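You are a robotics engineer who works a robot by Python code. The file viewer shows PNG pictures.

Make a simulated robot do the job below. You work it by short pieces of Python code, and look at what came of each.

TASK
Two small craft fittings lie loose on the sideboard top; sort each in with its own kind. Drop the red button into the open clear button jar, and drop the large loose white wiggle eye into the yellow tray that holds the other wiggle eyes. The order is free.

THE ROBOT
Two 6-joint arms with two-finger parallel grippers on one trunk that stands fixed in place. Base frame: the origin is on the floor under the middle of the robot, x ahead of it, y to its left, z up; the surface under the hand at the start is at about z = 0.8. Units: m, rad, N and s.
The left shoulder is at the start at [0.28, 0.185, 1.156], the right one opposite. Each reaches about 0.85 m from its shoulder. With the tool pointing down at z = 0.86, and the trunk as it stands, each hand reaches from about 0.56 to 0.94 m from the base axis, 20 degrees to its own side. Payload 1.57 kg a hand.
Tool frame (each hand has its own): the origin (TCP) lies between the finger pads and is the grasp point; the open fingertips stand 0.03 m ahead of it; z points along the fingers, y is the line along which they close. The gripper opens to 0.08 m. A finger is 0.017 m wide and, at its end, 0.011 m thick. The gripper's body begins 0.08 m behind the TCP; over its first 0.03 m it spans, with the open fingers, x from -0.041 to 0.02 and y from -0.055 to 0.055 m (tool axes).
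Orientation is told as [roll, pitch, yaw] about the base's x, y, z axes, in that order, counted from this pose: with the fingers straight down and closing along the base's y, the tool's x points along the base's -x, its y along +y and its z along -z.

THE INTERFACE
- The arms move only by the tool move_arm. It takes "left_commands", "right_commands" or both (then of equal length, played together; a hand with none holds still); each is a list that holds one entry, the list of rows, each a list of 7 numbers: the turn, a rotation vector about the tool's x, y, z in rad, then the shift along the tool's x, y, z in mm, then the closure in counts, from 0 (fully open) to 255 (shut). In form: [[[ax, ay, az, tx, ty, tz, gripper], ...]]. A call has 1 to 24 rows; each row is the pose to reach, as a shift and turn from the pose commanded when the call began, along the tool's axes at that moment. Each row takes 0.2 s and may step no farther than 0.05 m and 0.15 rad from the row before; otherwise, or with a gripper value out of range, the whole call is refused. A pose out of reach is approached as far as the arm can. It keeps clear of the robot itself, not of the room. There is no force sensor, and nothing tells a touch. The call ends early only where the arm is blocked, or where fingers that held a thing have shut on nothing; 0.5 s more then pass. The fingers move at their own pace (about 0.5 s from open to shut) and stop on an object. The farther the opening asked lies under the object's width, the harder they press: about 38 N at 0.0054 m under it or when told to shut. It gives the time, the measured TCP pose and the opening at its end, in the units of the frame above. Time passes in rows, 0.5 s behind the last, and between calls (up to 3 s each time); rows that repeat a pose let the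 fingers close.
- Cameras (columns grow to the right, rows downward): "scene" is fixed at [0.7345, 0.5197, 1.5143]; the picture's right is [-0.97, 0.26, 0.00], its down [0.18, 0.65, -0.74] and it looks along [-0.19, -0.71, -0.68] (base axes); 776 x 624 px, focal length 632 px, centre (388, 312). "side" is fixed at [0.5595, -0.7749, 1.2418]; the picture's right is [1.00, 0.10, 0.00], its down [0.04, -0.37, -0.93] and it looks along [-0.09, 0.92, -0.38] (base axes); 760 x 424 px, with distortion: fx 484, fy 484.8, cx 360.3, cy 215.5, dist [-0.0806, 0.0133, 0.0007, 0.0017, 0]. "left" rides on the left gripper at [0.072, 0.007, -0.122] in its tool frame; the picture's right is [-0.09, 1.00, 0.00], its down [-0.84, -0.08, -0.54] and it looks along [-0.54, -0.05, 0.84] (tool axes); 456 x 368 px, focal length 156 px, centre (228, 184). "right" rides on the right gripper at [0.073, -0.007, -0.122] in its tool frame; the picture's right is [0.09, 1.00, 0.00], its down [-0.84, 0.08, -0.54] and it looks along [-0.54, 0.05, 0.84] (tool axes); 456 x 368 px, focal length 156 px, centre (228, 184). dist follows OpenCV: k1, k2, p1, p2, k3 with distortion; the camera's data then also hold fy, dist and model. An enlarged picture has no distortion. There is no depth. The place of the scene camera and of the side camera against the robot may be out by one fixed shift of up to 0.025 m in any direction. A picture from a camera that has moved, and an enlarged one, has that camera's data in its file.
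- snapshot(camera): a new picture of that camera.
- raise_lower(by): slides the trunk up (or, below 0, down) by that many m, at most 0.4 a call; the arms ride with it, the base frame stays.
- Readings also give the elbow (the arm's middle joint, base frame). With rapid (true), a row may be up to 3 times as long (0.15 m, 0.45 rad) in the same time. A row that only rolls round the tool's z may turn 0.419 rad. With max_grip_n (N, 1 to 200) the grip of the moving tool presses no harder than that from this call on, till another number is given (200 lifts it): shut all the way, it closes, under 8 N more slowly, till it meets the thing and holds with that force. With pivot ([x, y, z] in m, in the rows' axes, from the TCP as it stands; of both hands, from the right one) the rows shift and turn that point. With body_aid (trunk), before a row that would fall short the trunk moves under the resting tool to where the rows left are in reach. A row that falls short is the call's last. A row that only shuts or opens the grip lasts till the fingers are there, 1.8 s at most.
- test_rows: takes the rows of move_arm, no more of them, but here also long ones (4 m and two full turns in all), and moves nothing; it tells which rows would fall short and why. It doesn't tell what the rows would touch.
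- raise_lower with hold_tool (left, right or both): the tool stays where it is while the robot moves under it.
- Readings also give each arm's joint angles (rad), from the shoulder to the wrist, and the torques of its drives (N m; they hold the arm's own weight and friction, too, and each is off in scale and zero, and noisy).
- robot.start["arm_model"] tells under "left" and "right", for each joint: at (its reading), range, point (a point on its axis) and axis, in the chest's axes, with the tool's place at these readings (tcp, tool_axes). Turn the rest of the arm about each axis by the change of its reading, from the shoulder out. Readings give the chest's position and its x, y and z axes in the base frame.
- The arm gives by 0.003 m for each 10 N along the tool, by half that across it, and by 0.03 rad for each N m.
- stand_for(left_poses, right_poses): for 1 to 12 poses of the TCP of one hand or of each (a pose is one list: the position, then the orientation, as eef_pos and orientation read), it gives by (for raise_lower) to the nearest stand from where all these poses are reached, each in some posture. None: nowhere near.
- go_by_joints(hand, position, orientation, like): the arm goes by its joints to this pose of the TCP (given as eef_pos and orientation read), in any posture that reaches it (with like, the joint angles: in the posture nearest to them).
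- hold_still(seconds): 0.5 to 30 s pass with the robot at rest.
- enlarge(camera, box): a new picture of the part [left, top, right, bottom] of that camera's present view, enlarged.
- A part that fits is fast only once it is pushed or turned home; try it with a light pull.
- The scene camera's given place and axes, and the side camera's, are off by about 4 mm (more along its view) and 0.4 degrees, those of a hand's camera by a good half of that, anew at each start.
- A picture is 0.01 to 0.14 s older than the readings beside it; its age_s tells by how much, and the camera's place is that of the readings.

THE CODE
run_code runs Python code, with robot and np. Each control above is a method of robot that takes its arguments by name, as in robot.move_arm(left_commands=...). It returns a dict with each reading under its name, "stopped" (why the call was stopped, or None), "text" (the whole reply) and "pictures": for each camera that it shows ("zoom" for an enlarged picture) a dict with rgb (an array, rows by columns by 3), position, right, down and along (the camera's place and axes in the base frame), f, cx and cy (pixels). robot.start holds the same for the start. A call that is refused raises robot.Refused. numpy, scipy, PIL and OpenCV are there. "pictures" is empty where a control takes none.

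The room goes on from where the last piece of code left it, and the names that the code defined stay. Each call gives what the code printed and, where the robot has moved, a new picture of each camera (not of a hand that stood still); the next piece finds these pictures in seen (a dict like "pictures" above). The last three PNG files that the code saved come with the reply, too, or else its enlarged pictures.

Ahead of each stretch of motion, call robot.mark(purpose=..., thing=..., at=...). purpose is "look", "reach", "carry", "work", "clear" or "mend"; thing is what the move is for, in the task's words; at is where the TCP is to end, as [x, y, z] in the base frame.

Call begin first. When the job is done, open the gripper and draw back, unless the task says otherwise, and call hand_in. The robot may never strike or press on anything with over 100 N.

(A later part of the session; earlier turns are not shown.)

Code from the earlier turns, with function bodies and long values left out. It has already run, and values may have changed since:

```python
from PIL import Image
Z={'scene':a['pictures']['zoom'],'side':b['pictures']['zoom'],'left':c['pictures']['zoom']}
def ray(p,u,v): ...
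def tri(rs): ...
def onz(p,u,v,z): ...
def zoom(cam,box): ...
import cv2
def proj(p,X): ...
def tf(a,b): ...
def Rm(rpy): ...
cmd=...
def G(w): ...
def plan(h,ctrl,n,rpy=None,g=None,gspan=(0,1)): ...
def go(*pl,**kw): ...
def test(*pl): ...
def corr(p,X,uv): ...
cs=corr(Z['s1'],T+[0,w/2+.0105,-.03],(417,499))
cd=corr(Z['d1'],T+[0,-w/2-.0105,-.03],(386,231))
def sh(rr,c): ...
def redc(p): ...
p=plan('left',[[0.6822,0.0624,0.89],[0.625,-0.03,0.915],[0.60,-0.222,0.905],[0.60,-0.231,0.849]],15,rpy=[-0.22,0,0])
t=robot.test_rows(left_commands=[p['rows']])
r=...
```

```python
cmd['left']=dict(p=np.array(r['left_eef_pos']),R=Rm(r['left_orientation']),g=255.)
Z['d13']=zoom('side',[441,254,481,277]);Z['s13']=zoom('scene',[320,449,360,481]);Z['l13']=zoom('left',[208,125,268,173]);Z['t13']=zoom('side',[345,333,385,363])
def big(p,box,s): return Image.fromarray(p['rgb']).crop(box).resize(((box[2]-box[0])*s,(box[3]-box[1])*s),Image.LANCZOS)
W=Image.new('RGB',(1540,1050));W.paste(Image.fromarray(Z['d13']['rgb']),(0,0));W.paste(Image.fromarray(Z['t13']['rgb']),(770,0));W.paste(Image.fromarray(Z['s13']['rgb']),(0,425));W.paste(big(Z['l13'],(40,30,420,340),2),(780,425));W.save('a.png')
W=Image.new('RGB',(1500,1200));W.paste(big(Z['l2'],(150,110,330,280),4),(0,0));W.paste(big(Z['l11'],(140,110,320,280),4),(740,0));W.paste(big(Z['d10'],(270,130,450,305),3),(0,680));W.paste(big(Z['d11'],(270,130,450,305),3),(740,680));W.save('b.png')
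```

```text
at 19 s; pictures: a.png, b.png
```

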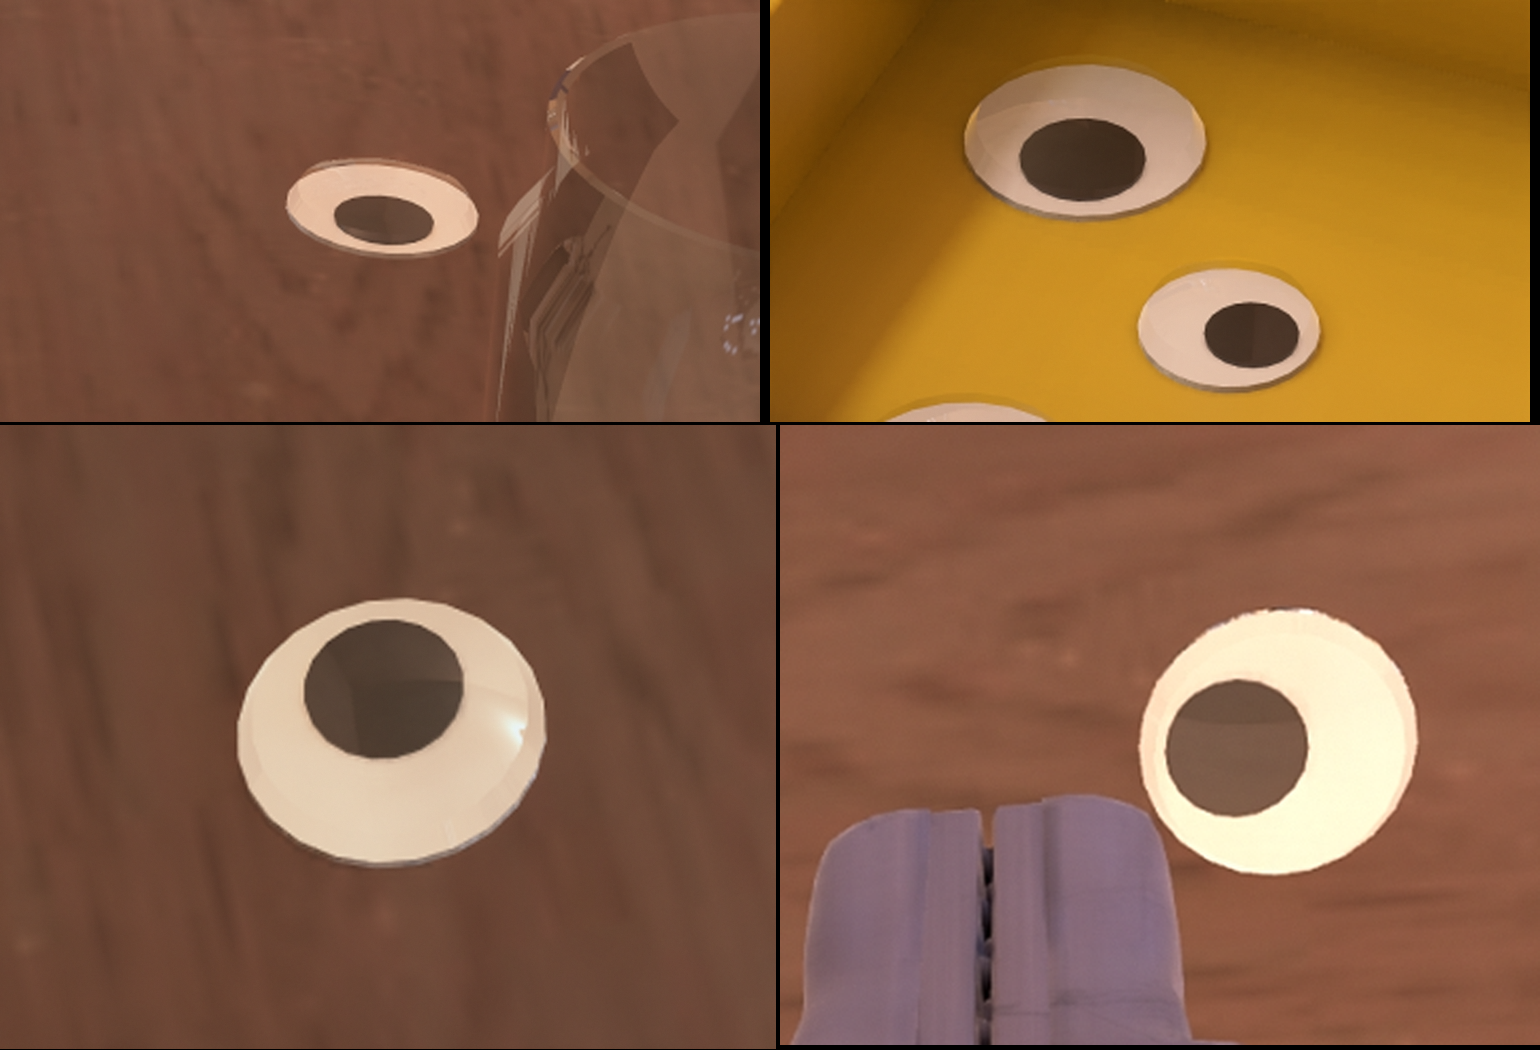

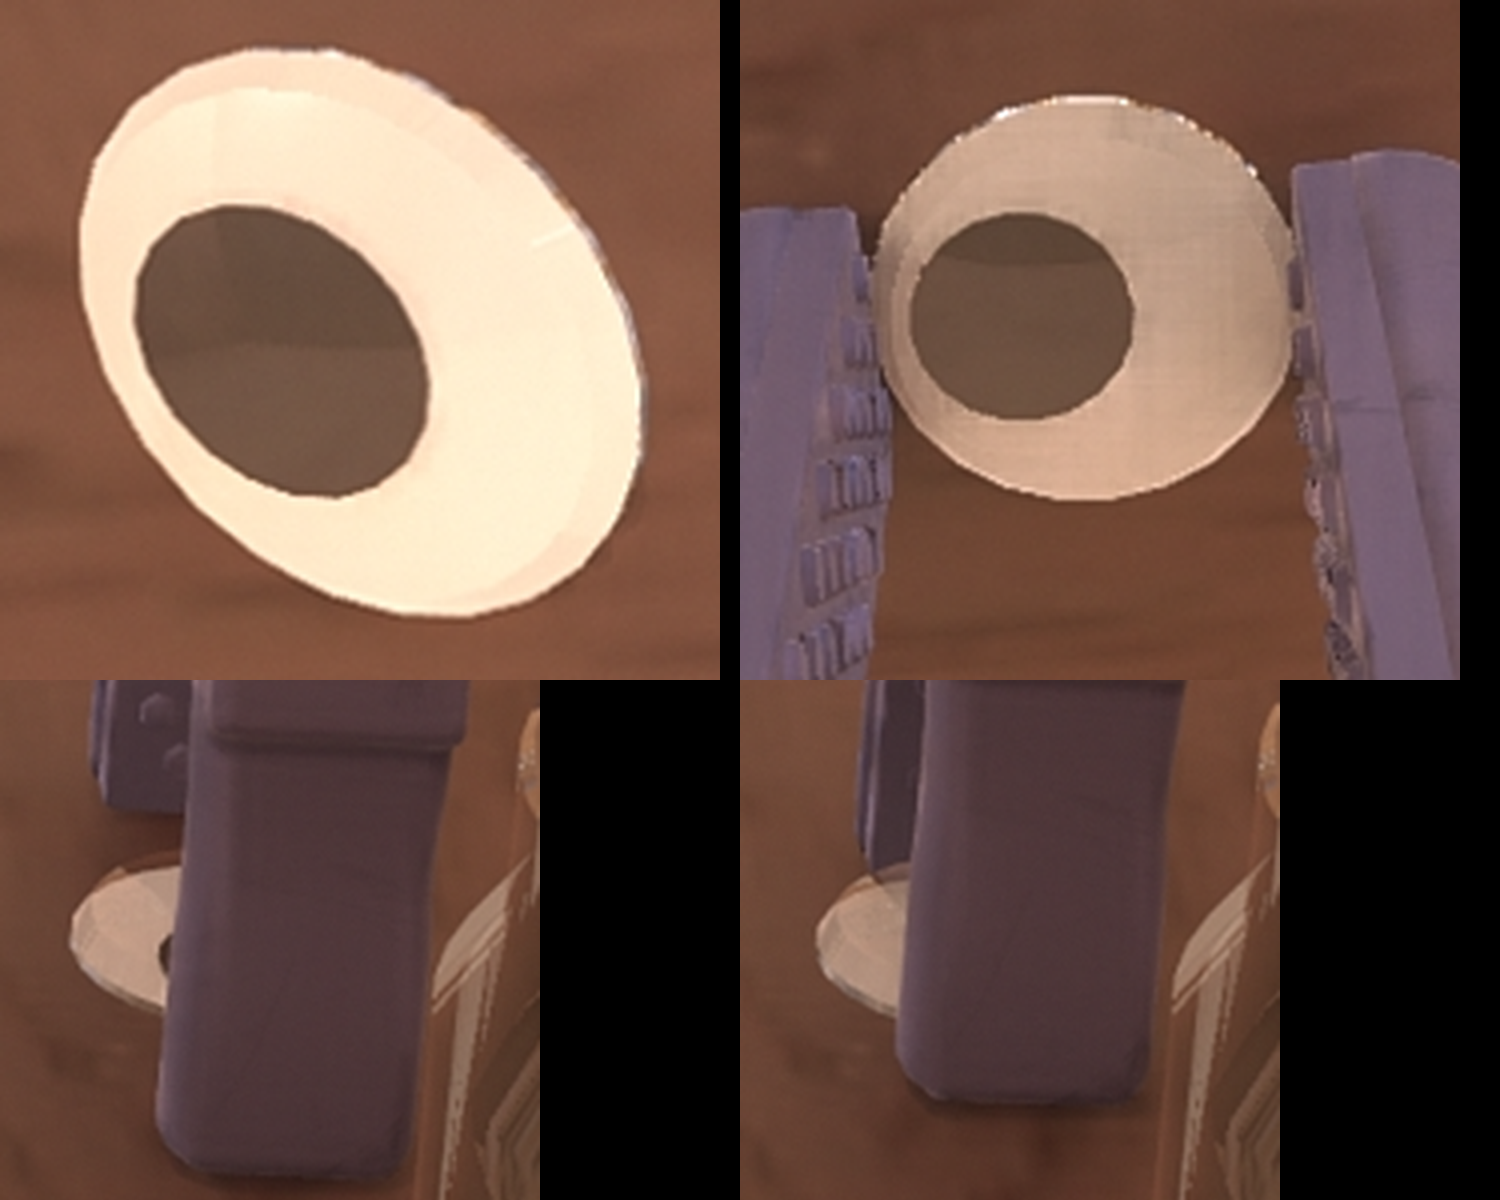

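```python
def whitec(p,thr=150):
    im=p['rgb'].astype(int);m=((im[...,1]>thr)&(im[...,0]>180)).astype(np.uint8)
    cn=max(cv2.findContours(m,cv2.RETR_EXTERNAL,cv2.CHAIN_APPROX_NONE)[0],key=cv2.contourArea)[:,0,:]
    return cn
def circ(p,cn,z,c=np.zeros(3)):
    P=[]
    for u,v in cn:
        o,d=ray(p,u+.5,v+.5);o=o+c;P.append((o+d*(z-o[2])/d[2])[:2])
    P=np.array(P);s=np.linalg.lstsq(np.c_[2*P,np.ones(len(P))],(P**2).sum(1),rcond=None)[0]
    return s[:2].round(4),round(2*np.sqrt(s[2]+s[0]**2+s[1]**2),4)
Es=circ(Z['s13'],whitec(Z['s13']),.8002,cs);print(Es,circ(Z['l13'],whitec(Z['l13'],175),.8002),circ(Z['s9'],whitec(Z['s9']),.8002,cs))
E,e=tri([sh(ray(Z['s13'],392,306),cs),sh(ray(Z['d13'],382.5,210),cd)]);print(E,e)
p=plan('left',[[E[0],E[1],0.865],[E[0],E[1],0.845],[E[0],E[1],0.8277]],8,rpy=[0,0,0],g=G(0.038),gspan=(0,0.35))
print(p['W'].round(4))
robot.mark(purpose='mend',thing='large loose white wiggle eye',at=[float(E[0]),float(E[1]),0.829])
r=go(p)
Z['l14']=zoom('left',[198,135,258,183]);Z['d14']=zoom('side',[435,250,495,284])
```

```text
(array([0.6807, 0.0647]), np.float64(0.0249)) (array([0.6775, 0.0654]), np.float64(0.0247)) (array([0.6815, 0.0624]), np.float64(0.0248))
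[0.6811 0.0647 0.8   ] [0.0004, 0.0004]
[[0.6723 0.0449 0.8834]
 [0.6745 0.0497 0.8786]
 [0.6775 0.0567 0.8709]
 [0.6805 0.0634 0.8606]
 [0.6811 0.0647 0.8482]
 [0.6811 0.0647 0.8374]
 [0.6811 0.0647 0.8302]
 [0.6811 0.0647 0.8277]]
t: 21.0
left_eef_pos: [0.6804, 0.065, 0.8296]
left_orientation: [-0.003, 0.0, -0.005]
left_width: 0.0379
left_joint angles: [-0.29, 0.949, 0.0, 1.855, 0.007, 0.335, 0.279]
left_joint torques: [-0.41, -13.93, 0.2, -2.75, -0.07, -0.18, -0.01]
left_elbow: [0.5561, 0.1021, 1.3177]
right_eef_pos: [0.5329, -0.305, 1.1974]
right_orientation: [0.0, 0.0, -0.001]
right_width: 0.0802
right_joint angles: [0.445, -0.127, 0.0, 2.042, 0.0, 1.227, -0.445]
right_joint torques: [-0.02, -4.9, -0.02, -5.19, 0.01, -0.11, -0.03]
right_elbow: [0.2728, -0.1791, 1.4879]
left joints allow a turn about the tool's z of: [3.316, -2.618]
trunk travel left (down, up): [-0.751, 0.239]
chest position: [0.28, 0.0003, 1.1559]
chest axes: [[1.0, 0.0, 0.0001], [0.0, 1.0, 0.0], [-0.0001, 0.0, 1.0]]
stopped None
at 21 s; pictures: scene, left, side, 078_zoom.png, 079_zoom.png
```

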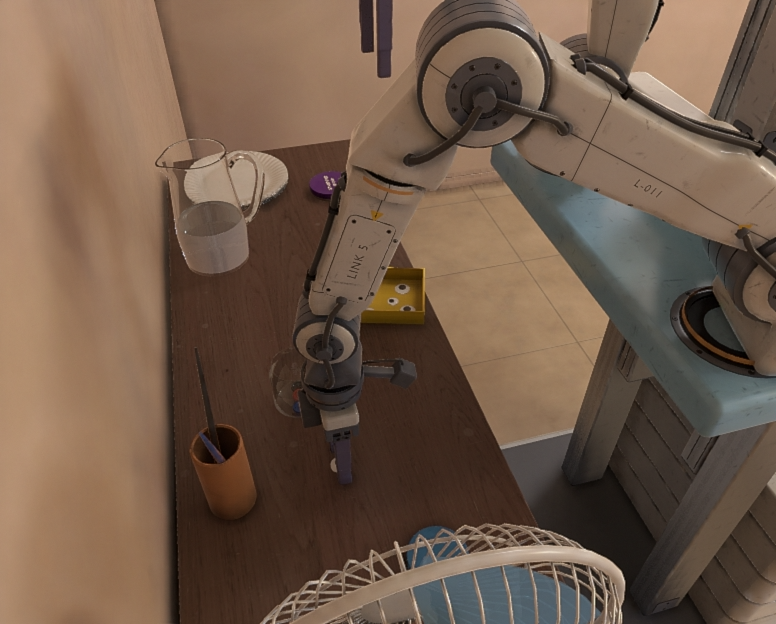

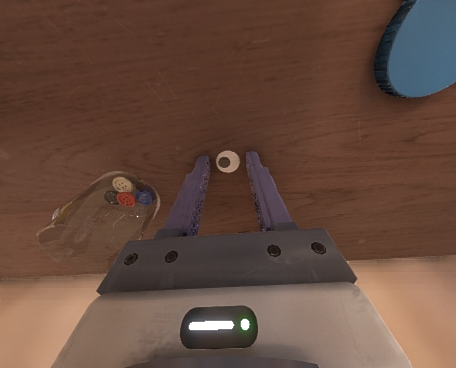

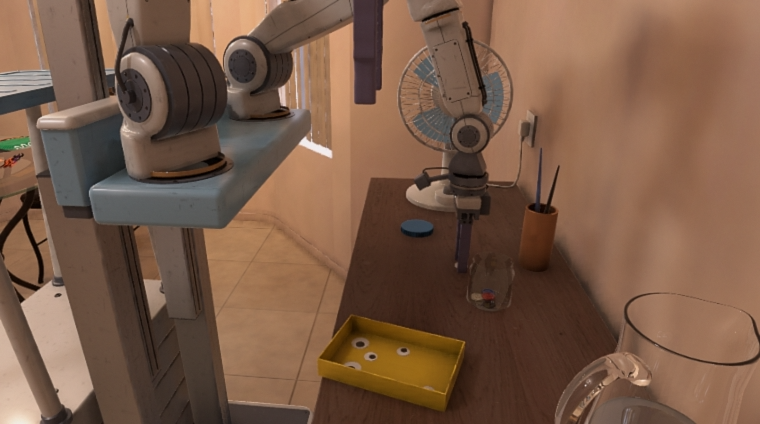

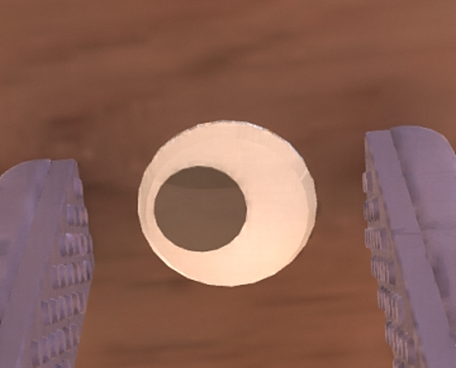

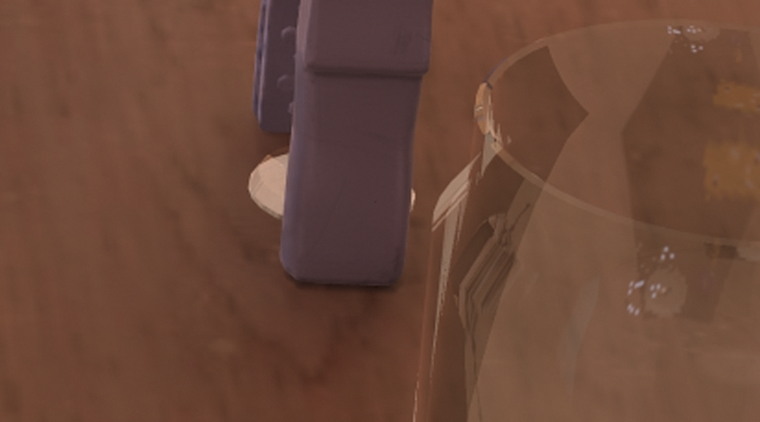

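```python
robot.mark(purpose='mend',thing='large loose white wiggle eye',at=[float(E[0]),float(E[1]),0.829])
r=robot.move_arm(left_commands=[[[0,0,0,0,0,0,255]]],max_grip_n=5);cmd['left']['g']=255.;print(r['text'])
Z['l15']=zoom('left',[198,135,258,183]);Z['d15']=zoom('side',[435,250,495,284])
```

```text
t: 22.3
left_eef_pos: [0.6805, 0.0664, 0.83]
left_orientation: [0.0, -0.002, -0.004]
left_width: 0.0239
left_joint angles: [-0.29, 0.951, 0.0, 1.854, -0.002, 0.337, 0.288]
left_joint torques: [-0.41, -13.81, 0.21, -1.19, -0.08, 0.03, 0.04]
left_elbow: [0.5574, 0.1014, 1.319]
right_eef_pos: [0.533, -0.3051, 1.1971]
right_orientation: [0.0, 0.0, -0.001]
right_width: 0.0802
right_joint angles: [0.445, -0.127, 0.0, 2.042, 0.0, 1.229, -0.445]
right_joint torques: [0.13, -5.26, -0.1, -5.4, 0.03, -0.01, 0.01]
right_elbow: [0.276, -0.1849, 1.486]
left joints allow a turn about the tool's z of: [3.316, -2.618]
trunk travel left (down, up): [-0.751, 0.239]
chest position: [0.28, 0.0002, 1.1557]
chest axes: [[1.0, 0.0, 0.0001], [0.0, 1.0, 0.0], [-0.0001, 0.0, 1.0]]
at 22 s; pictures: scene, left, side, 082_zoom.png, 083_zoom.png
```

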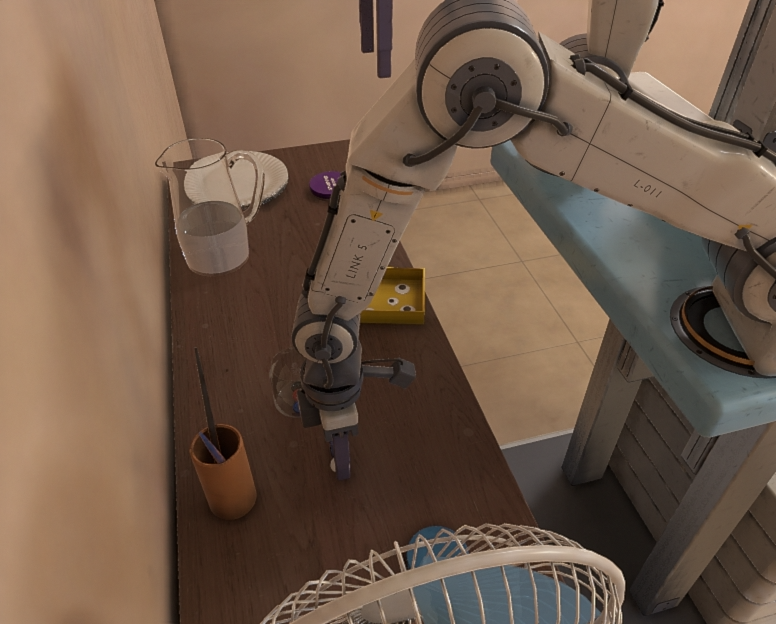

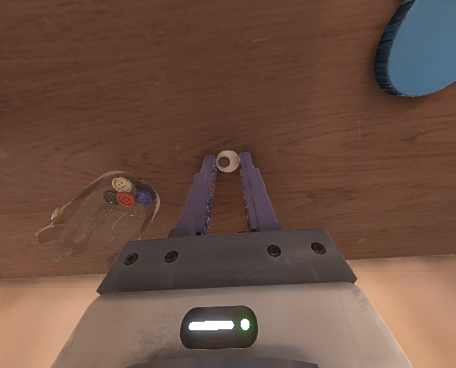

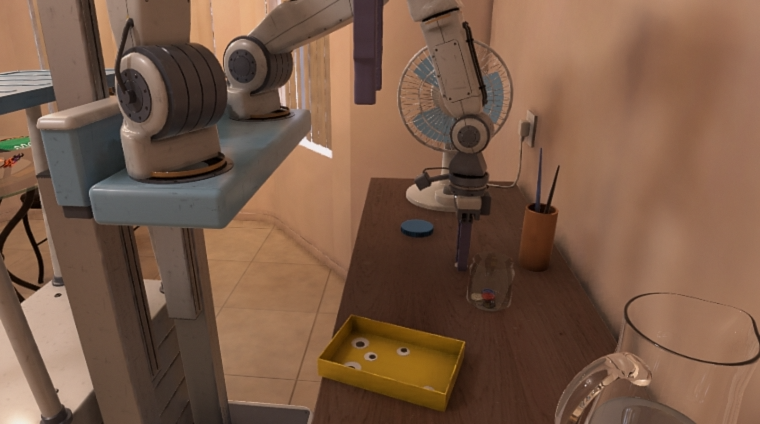

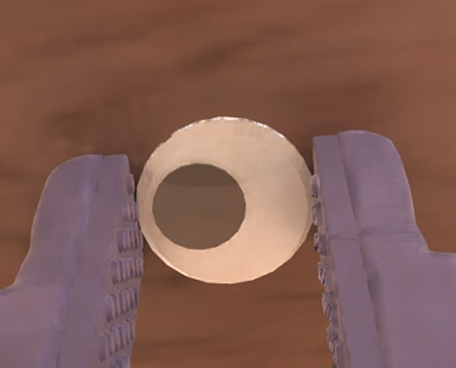

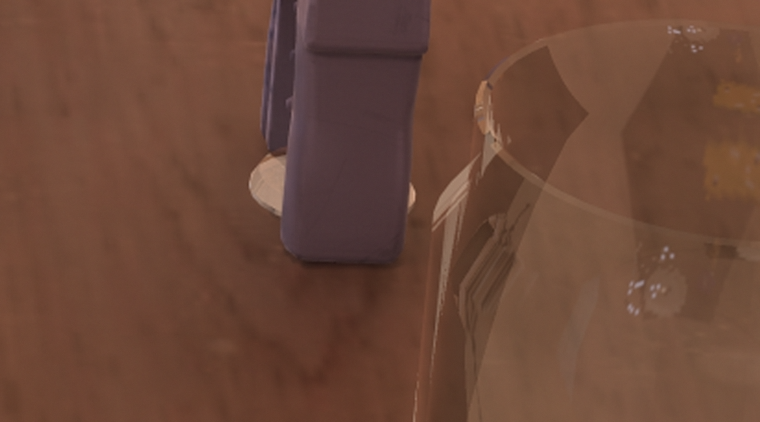

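```python
robot.mark(purpose='carry',thing='large loose white wiggle eye',at=[0.60,-0.231,0.849])
r=go(plan('left',[[E[0],E[1],0.836],[E[0]-0.002,E[1]-0.002,0.843]],4),max_grip_n=3.5)
Z['l16']=zoom('left',[198,135,258,183]);Z['d16']=zoom('side',[435,246,495,280])
```

```text
t: 23.6
left_eef_pos: [0.6787, 0.0626, 0.8439]
left_orientation: [0.0, -0.002, -0.004]
left_width: 0.0234
left_joint angles: [-0.298, 0.911, 0.0, 1.873, -0.002, 0.356, 0.297]
left_joint torques: [-0.09, -16.8, 0.18, -2.44, -0.01, 0.09, -0.01]
left_elbow: [0.5511, 0.1017, 1.3304]
right_eef_pos: [0.5332, -0.305, 1.1972]
right_orientation: [0.0, 0.0, -0.001]
right_width: 0.0802
right_joint angles: [0.445, -0.127, 0.0, 2.04, 0.0, 1.229, -0.445]
right_joint torques: [0.02, -5.11, -0.07, -5.33, 0.01, -0.05, -0.01]
right_elbow: [0.276, -0.1849, 1.486]
left joints allow a turn about the tool's z of: [3.316, -2.618]
trunk travel left (down, up): [-0.751, 0.239]
chest position: [0.2802, 0.0003, 1.1556]
chest axes: [[1.0, 0.0, -0.0001], [0.0, 1.0, 0.0], [0.0001, 0.0, 1.0]]
stopped None
at 24 s; pictures: scene, left, side, 086_zoom.png, 087_zoom.png
```

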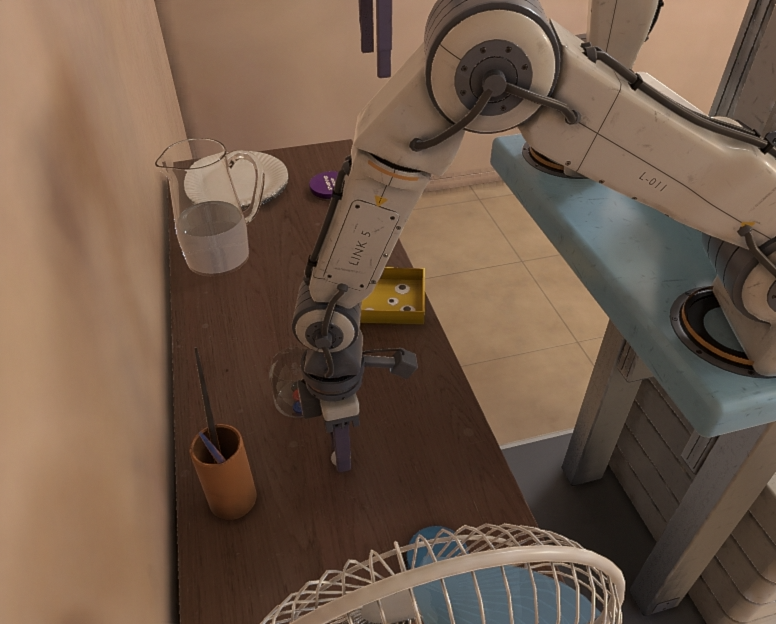

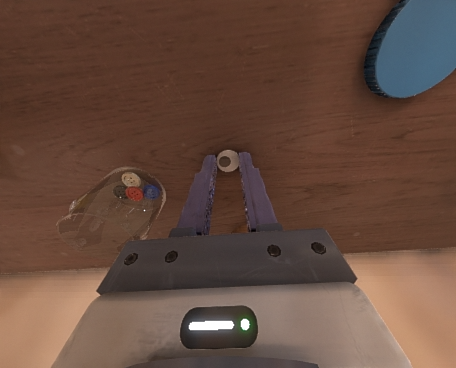

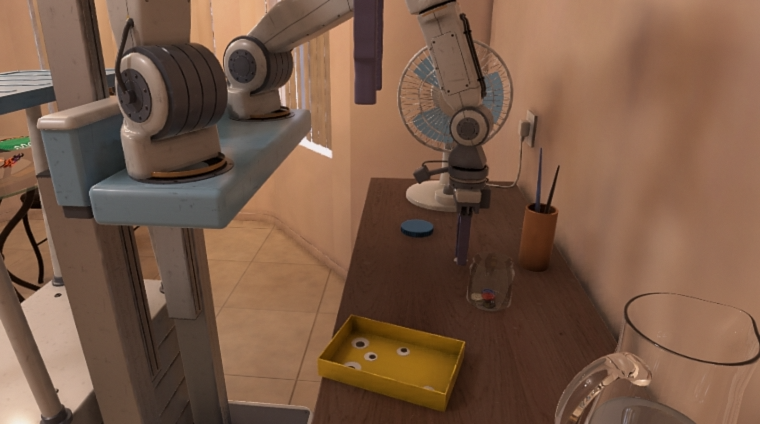

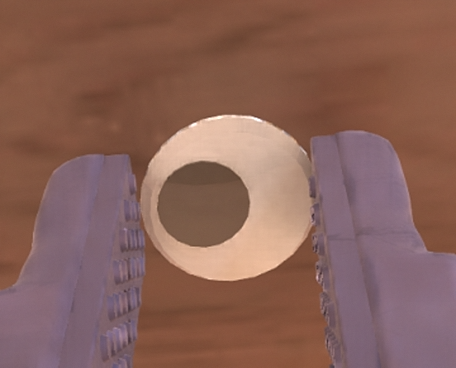

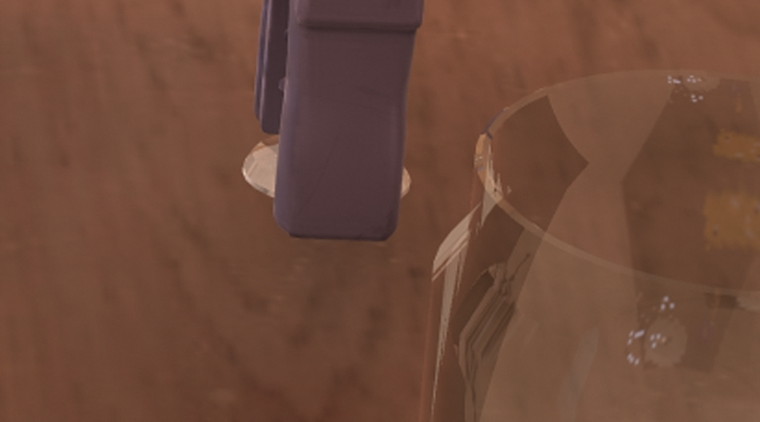

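```python
p=plan('left',[[0.622,0.0,0.866],[0.602,-0.14,0.882],[0.60,-0.228,0.88],[0.60,-0.233,0.852]],12,rpy=[-0.2,0,0])
print(p['W'].round(3))
robot.mark(purpose='carry',thing='large loose white wiggle eye',at=[0.60,-0.233,0.852])
r=go(p)
Z['l17']=zoom('left',[148,80,308,209]);Z['d17']=zoom('side',[305,300,485,420])
```

```text
[[ 0.675  0.059  0.844]
 [ 0.665  0.046  0.849]
 [ 0.65   0.026  0.855]
 [ 0.633 -0.003  0.863]
 [ 0.619 -0.04   0.87 ]
 [ 0.61  -0.081  0.875]
 [ 0.605 -0.124  0.879]
 [ 0.602 -0.163  0.881]
 [ 0.601 -0.198  0.88 ]
 [ 0.6   -0.222  0.871]
 [ 0.6   -0.232  0.857]
 [ 0.6   -0.233  0.852]]
t: 26.6
left_eef_pos: [0.599, -0.2323, 0.8521]
left_orientation: [-0.2, 0.005, -0.002]
left_width: 0.0234
left_joint angles: [-0.859, 1.028, 0.0, 1.525, 0.309, 0.457, 0.59]
left_joint torques: [-0.06, -18.38, 0.23, -3.75, 0.12, -0.14, -0.02]
left_elbow: [0.4725, -0.0422, 1.2945]
right_eef_pos: [0.5331, -0.3051, 1.1971]
right_orientation: [0.0, 0.0, -0.001]
right_width: 0.0802
right_joint angles: [0.445, -0.127, 0.0, 2.042, 0.0, 1.229, -0.445]
right_joint torques: [-0.05, -4.76, -0.1, -5.39, 0.01, -0.01, -0.02]
right_elbow: [0.276, -0.1849, 1.486]
left joints allow a turn about the tool's z of: [3.491, -2.443]
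trunk travel left (down, up): [-0.751, 0.239]
chest position: [0.2802, 0.0002, 1.1557]
chest axes: [[1.0, 0.0, -0.0001], [0.0, 1.0, 0.0001], [0.0001, -0.0001, 1.0]]
stopped None
at 27 s; pictures: scene, left, side, 090_zoom.png, 091_zoom.png
```

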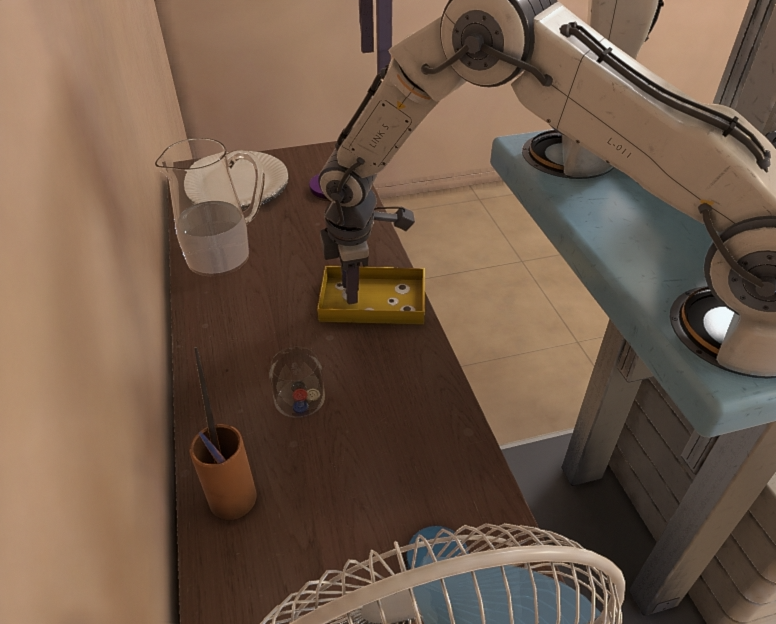

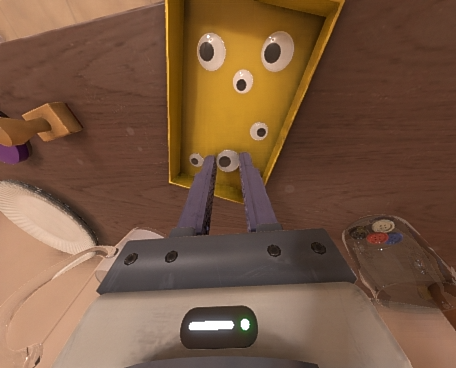

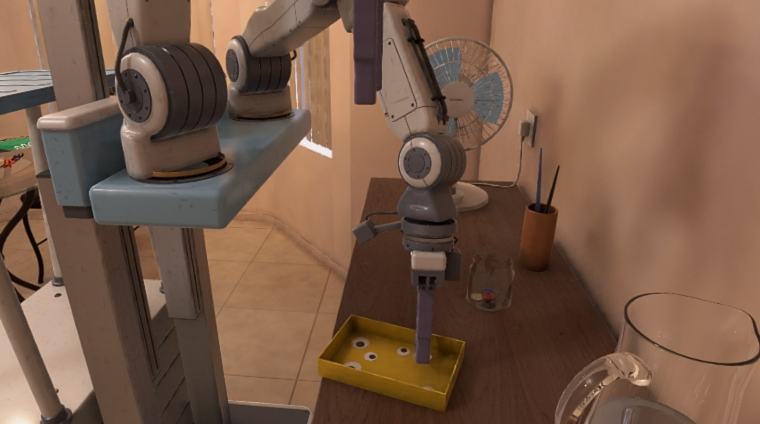

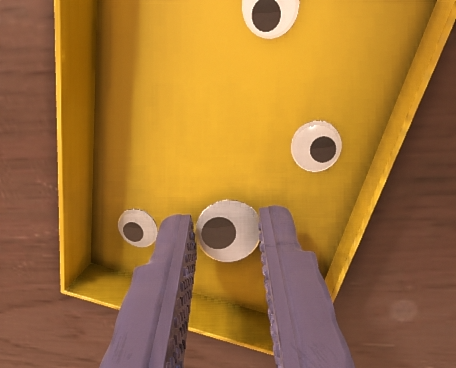

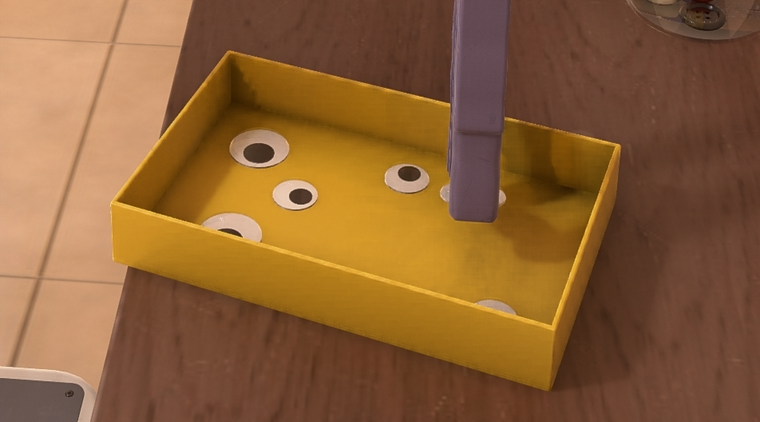

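```python
robot.mark(purpose='clear',thing='large loose white wiggle eye',at=[0.58,-0.03,1.0])
r=robot.move_arm(left_commands=[[[0,0,0,0,0,0,int(G(0.042))]]],max_grip_n=200);cmd['left']['g']=float(int(G(0.042)));print(r['left_width'],r['stopped'])
if r['stopped'] is None and r['left_width']>0.035:
    r=go(plan('left',[[0.60,-0.219,0.925],[0.58,-0.03,1.0]],10,rpy=[0,0,0],g=0,gspan=(0.3,0.8)))
Z['s18']=zoom('scene',[255,250,445,425]);Z['d18']=zoom('side',[305,240,545,420]);Z['r18']=zoom('right',[200,80,305,165])
```

```text
0.0422 None
t: 29.7
left_eef_pos: [0.5792, -0.0293, 1.0001]
left_orientation: [-0.006, -0.003, -0.001]
left_width: 0.0801
left_joint angles: [-0.621, 0.426, 0.0, 2.091, 0.005, 0.62, 0.614]
left_joint torques: [-0.28, -12.5, 0.18, -3.73, -0.1, 0.1, 0.03]
left_elbow: [0.4163, 0.0907, 1.4402]
right_eef_pos: [0.5331, -0.305, 1.1971]
right_orientation: [0.0, 0.0, -0.001]
right_width: 0.0802
right_joint angles: [0.445, -0.127, 0.0, 2.042, 0.0, 1.229, -0.445]
right_joint torques: [0.11, -5.5, -0.17, -5.37, -0.01, -0.08, -0.05]
right_elbow: [0.276, -0.1849, 1.486]
left joints allow a turn about the tool's z of: [3.491, -2.269]
trunk travel left (down, up): [-0.751, 0.239]
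chest position: [0.2802, 0.0002, 1.1557]
chest axes: [[1.0, 0.0, -0.0001], [0.0, 1.0, 0.0001], [0.0001, -0.0001, 1.0]]
stopped None
at 30 s; pictures: scene, left, side, 095_zoom.png, 096_zoom.png, 097_zoom.png
```

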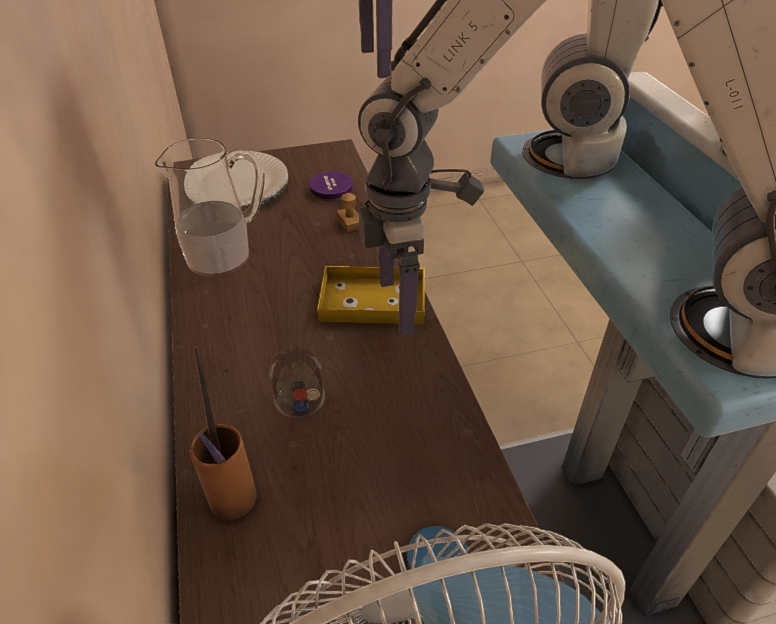

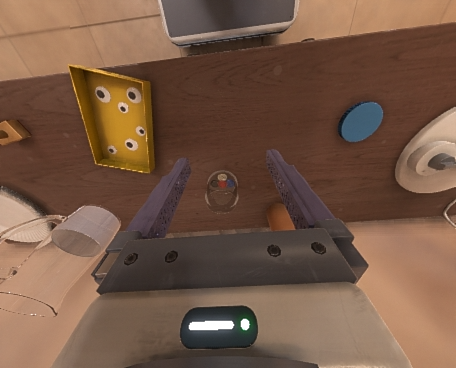

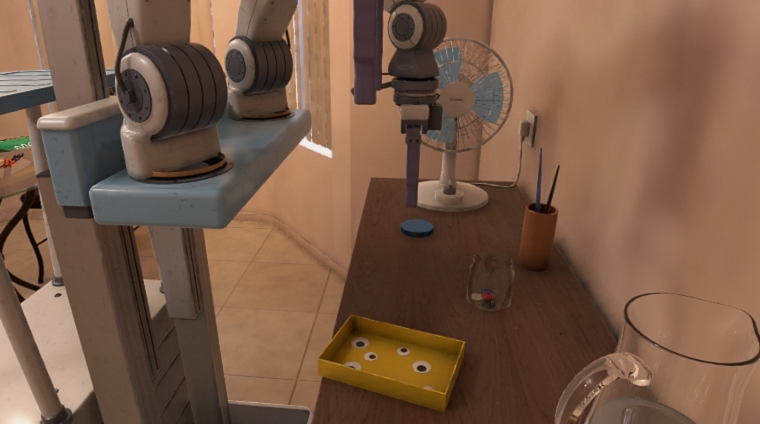

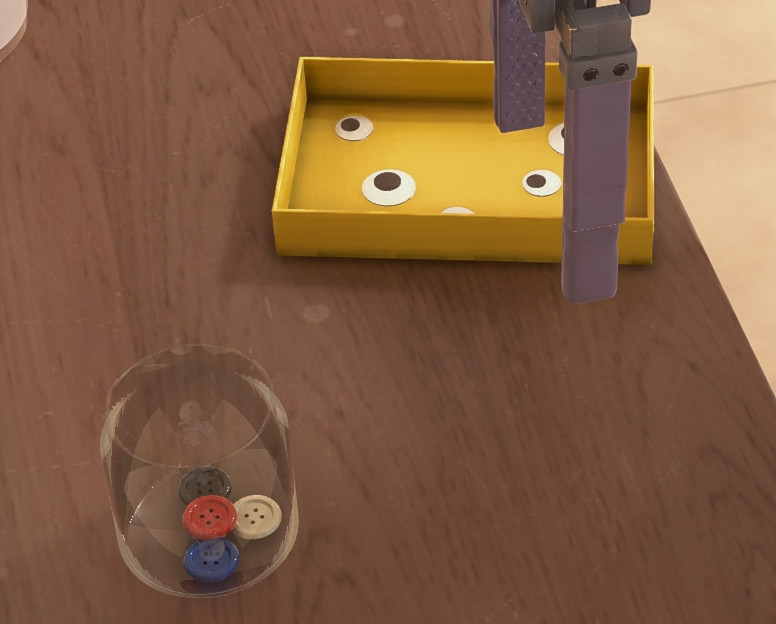

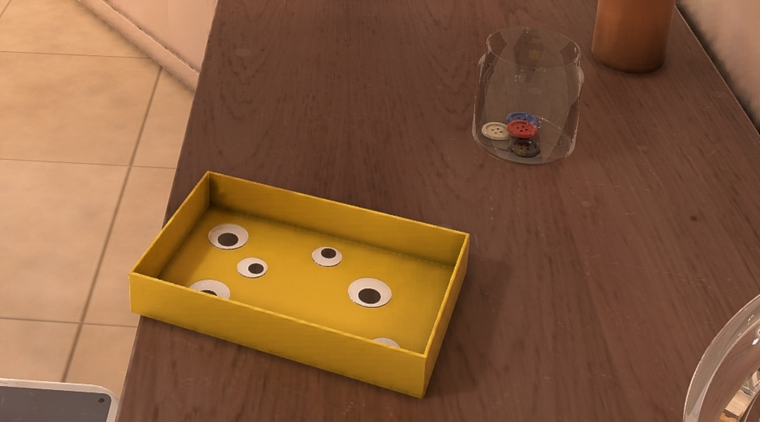

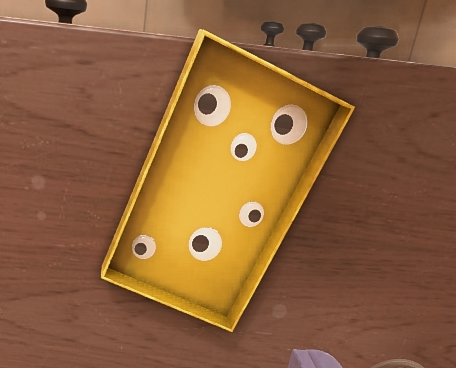

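Request:
hand_in()

```text
Handed in.
```

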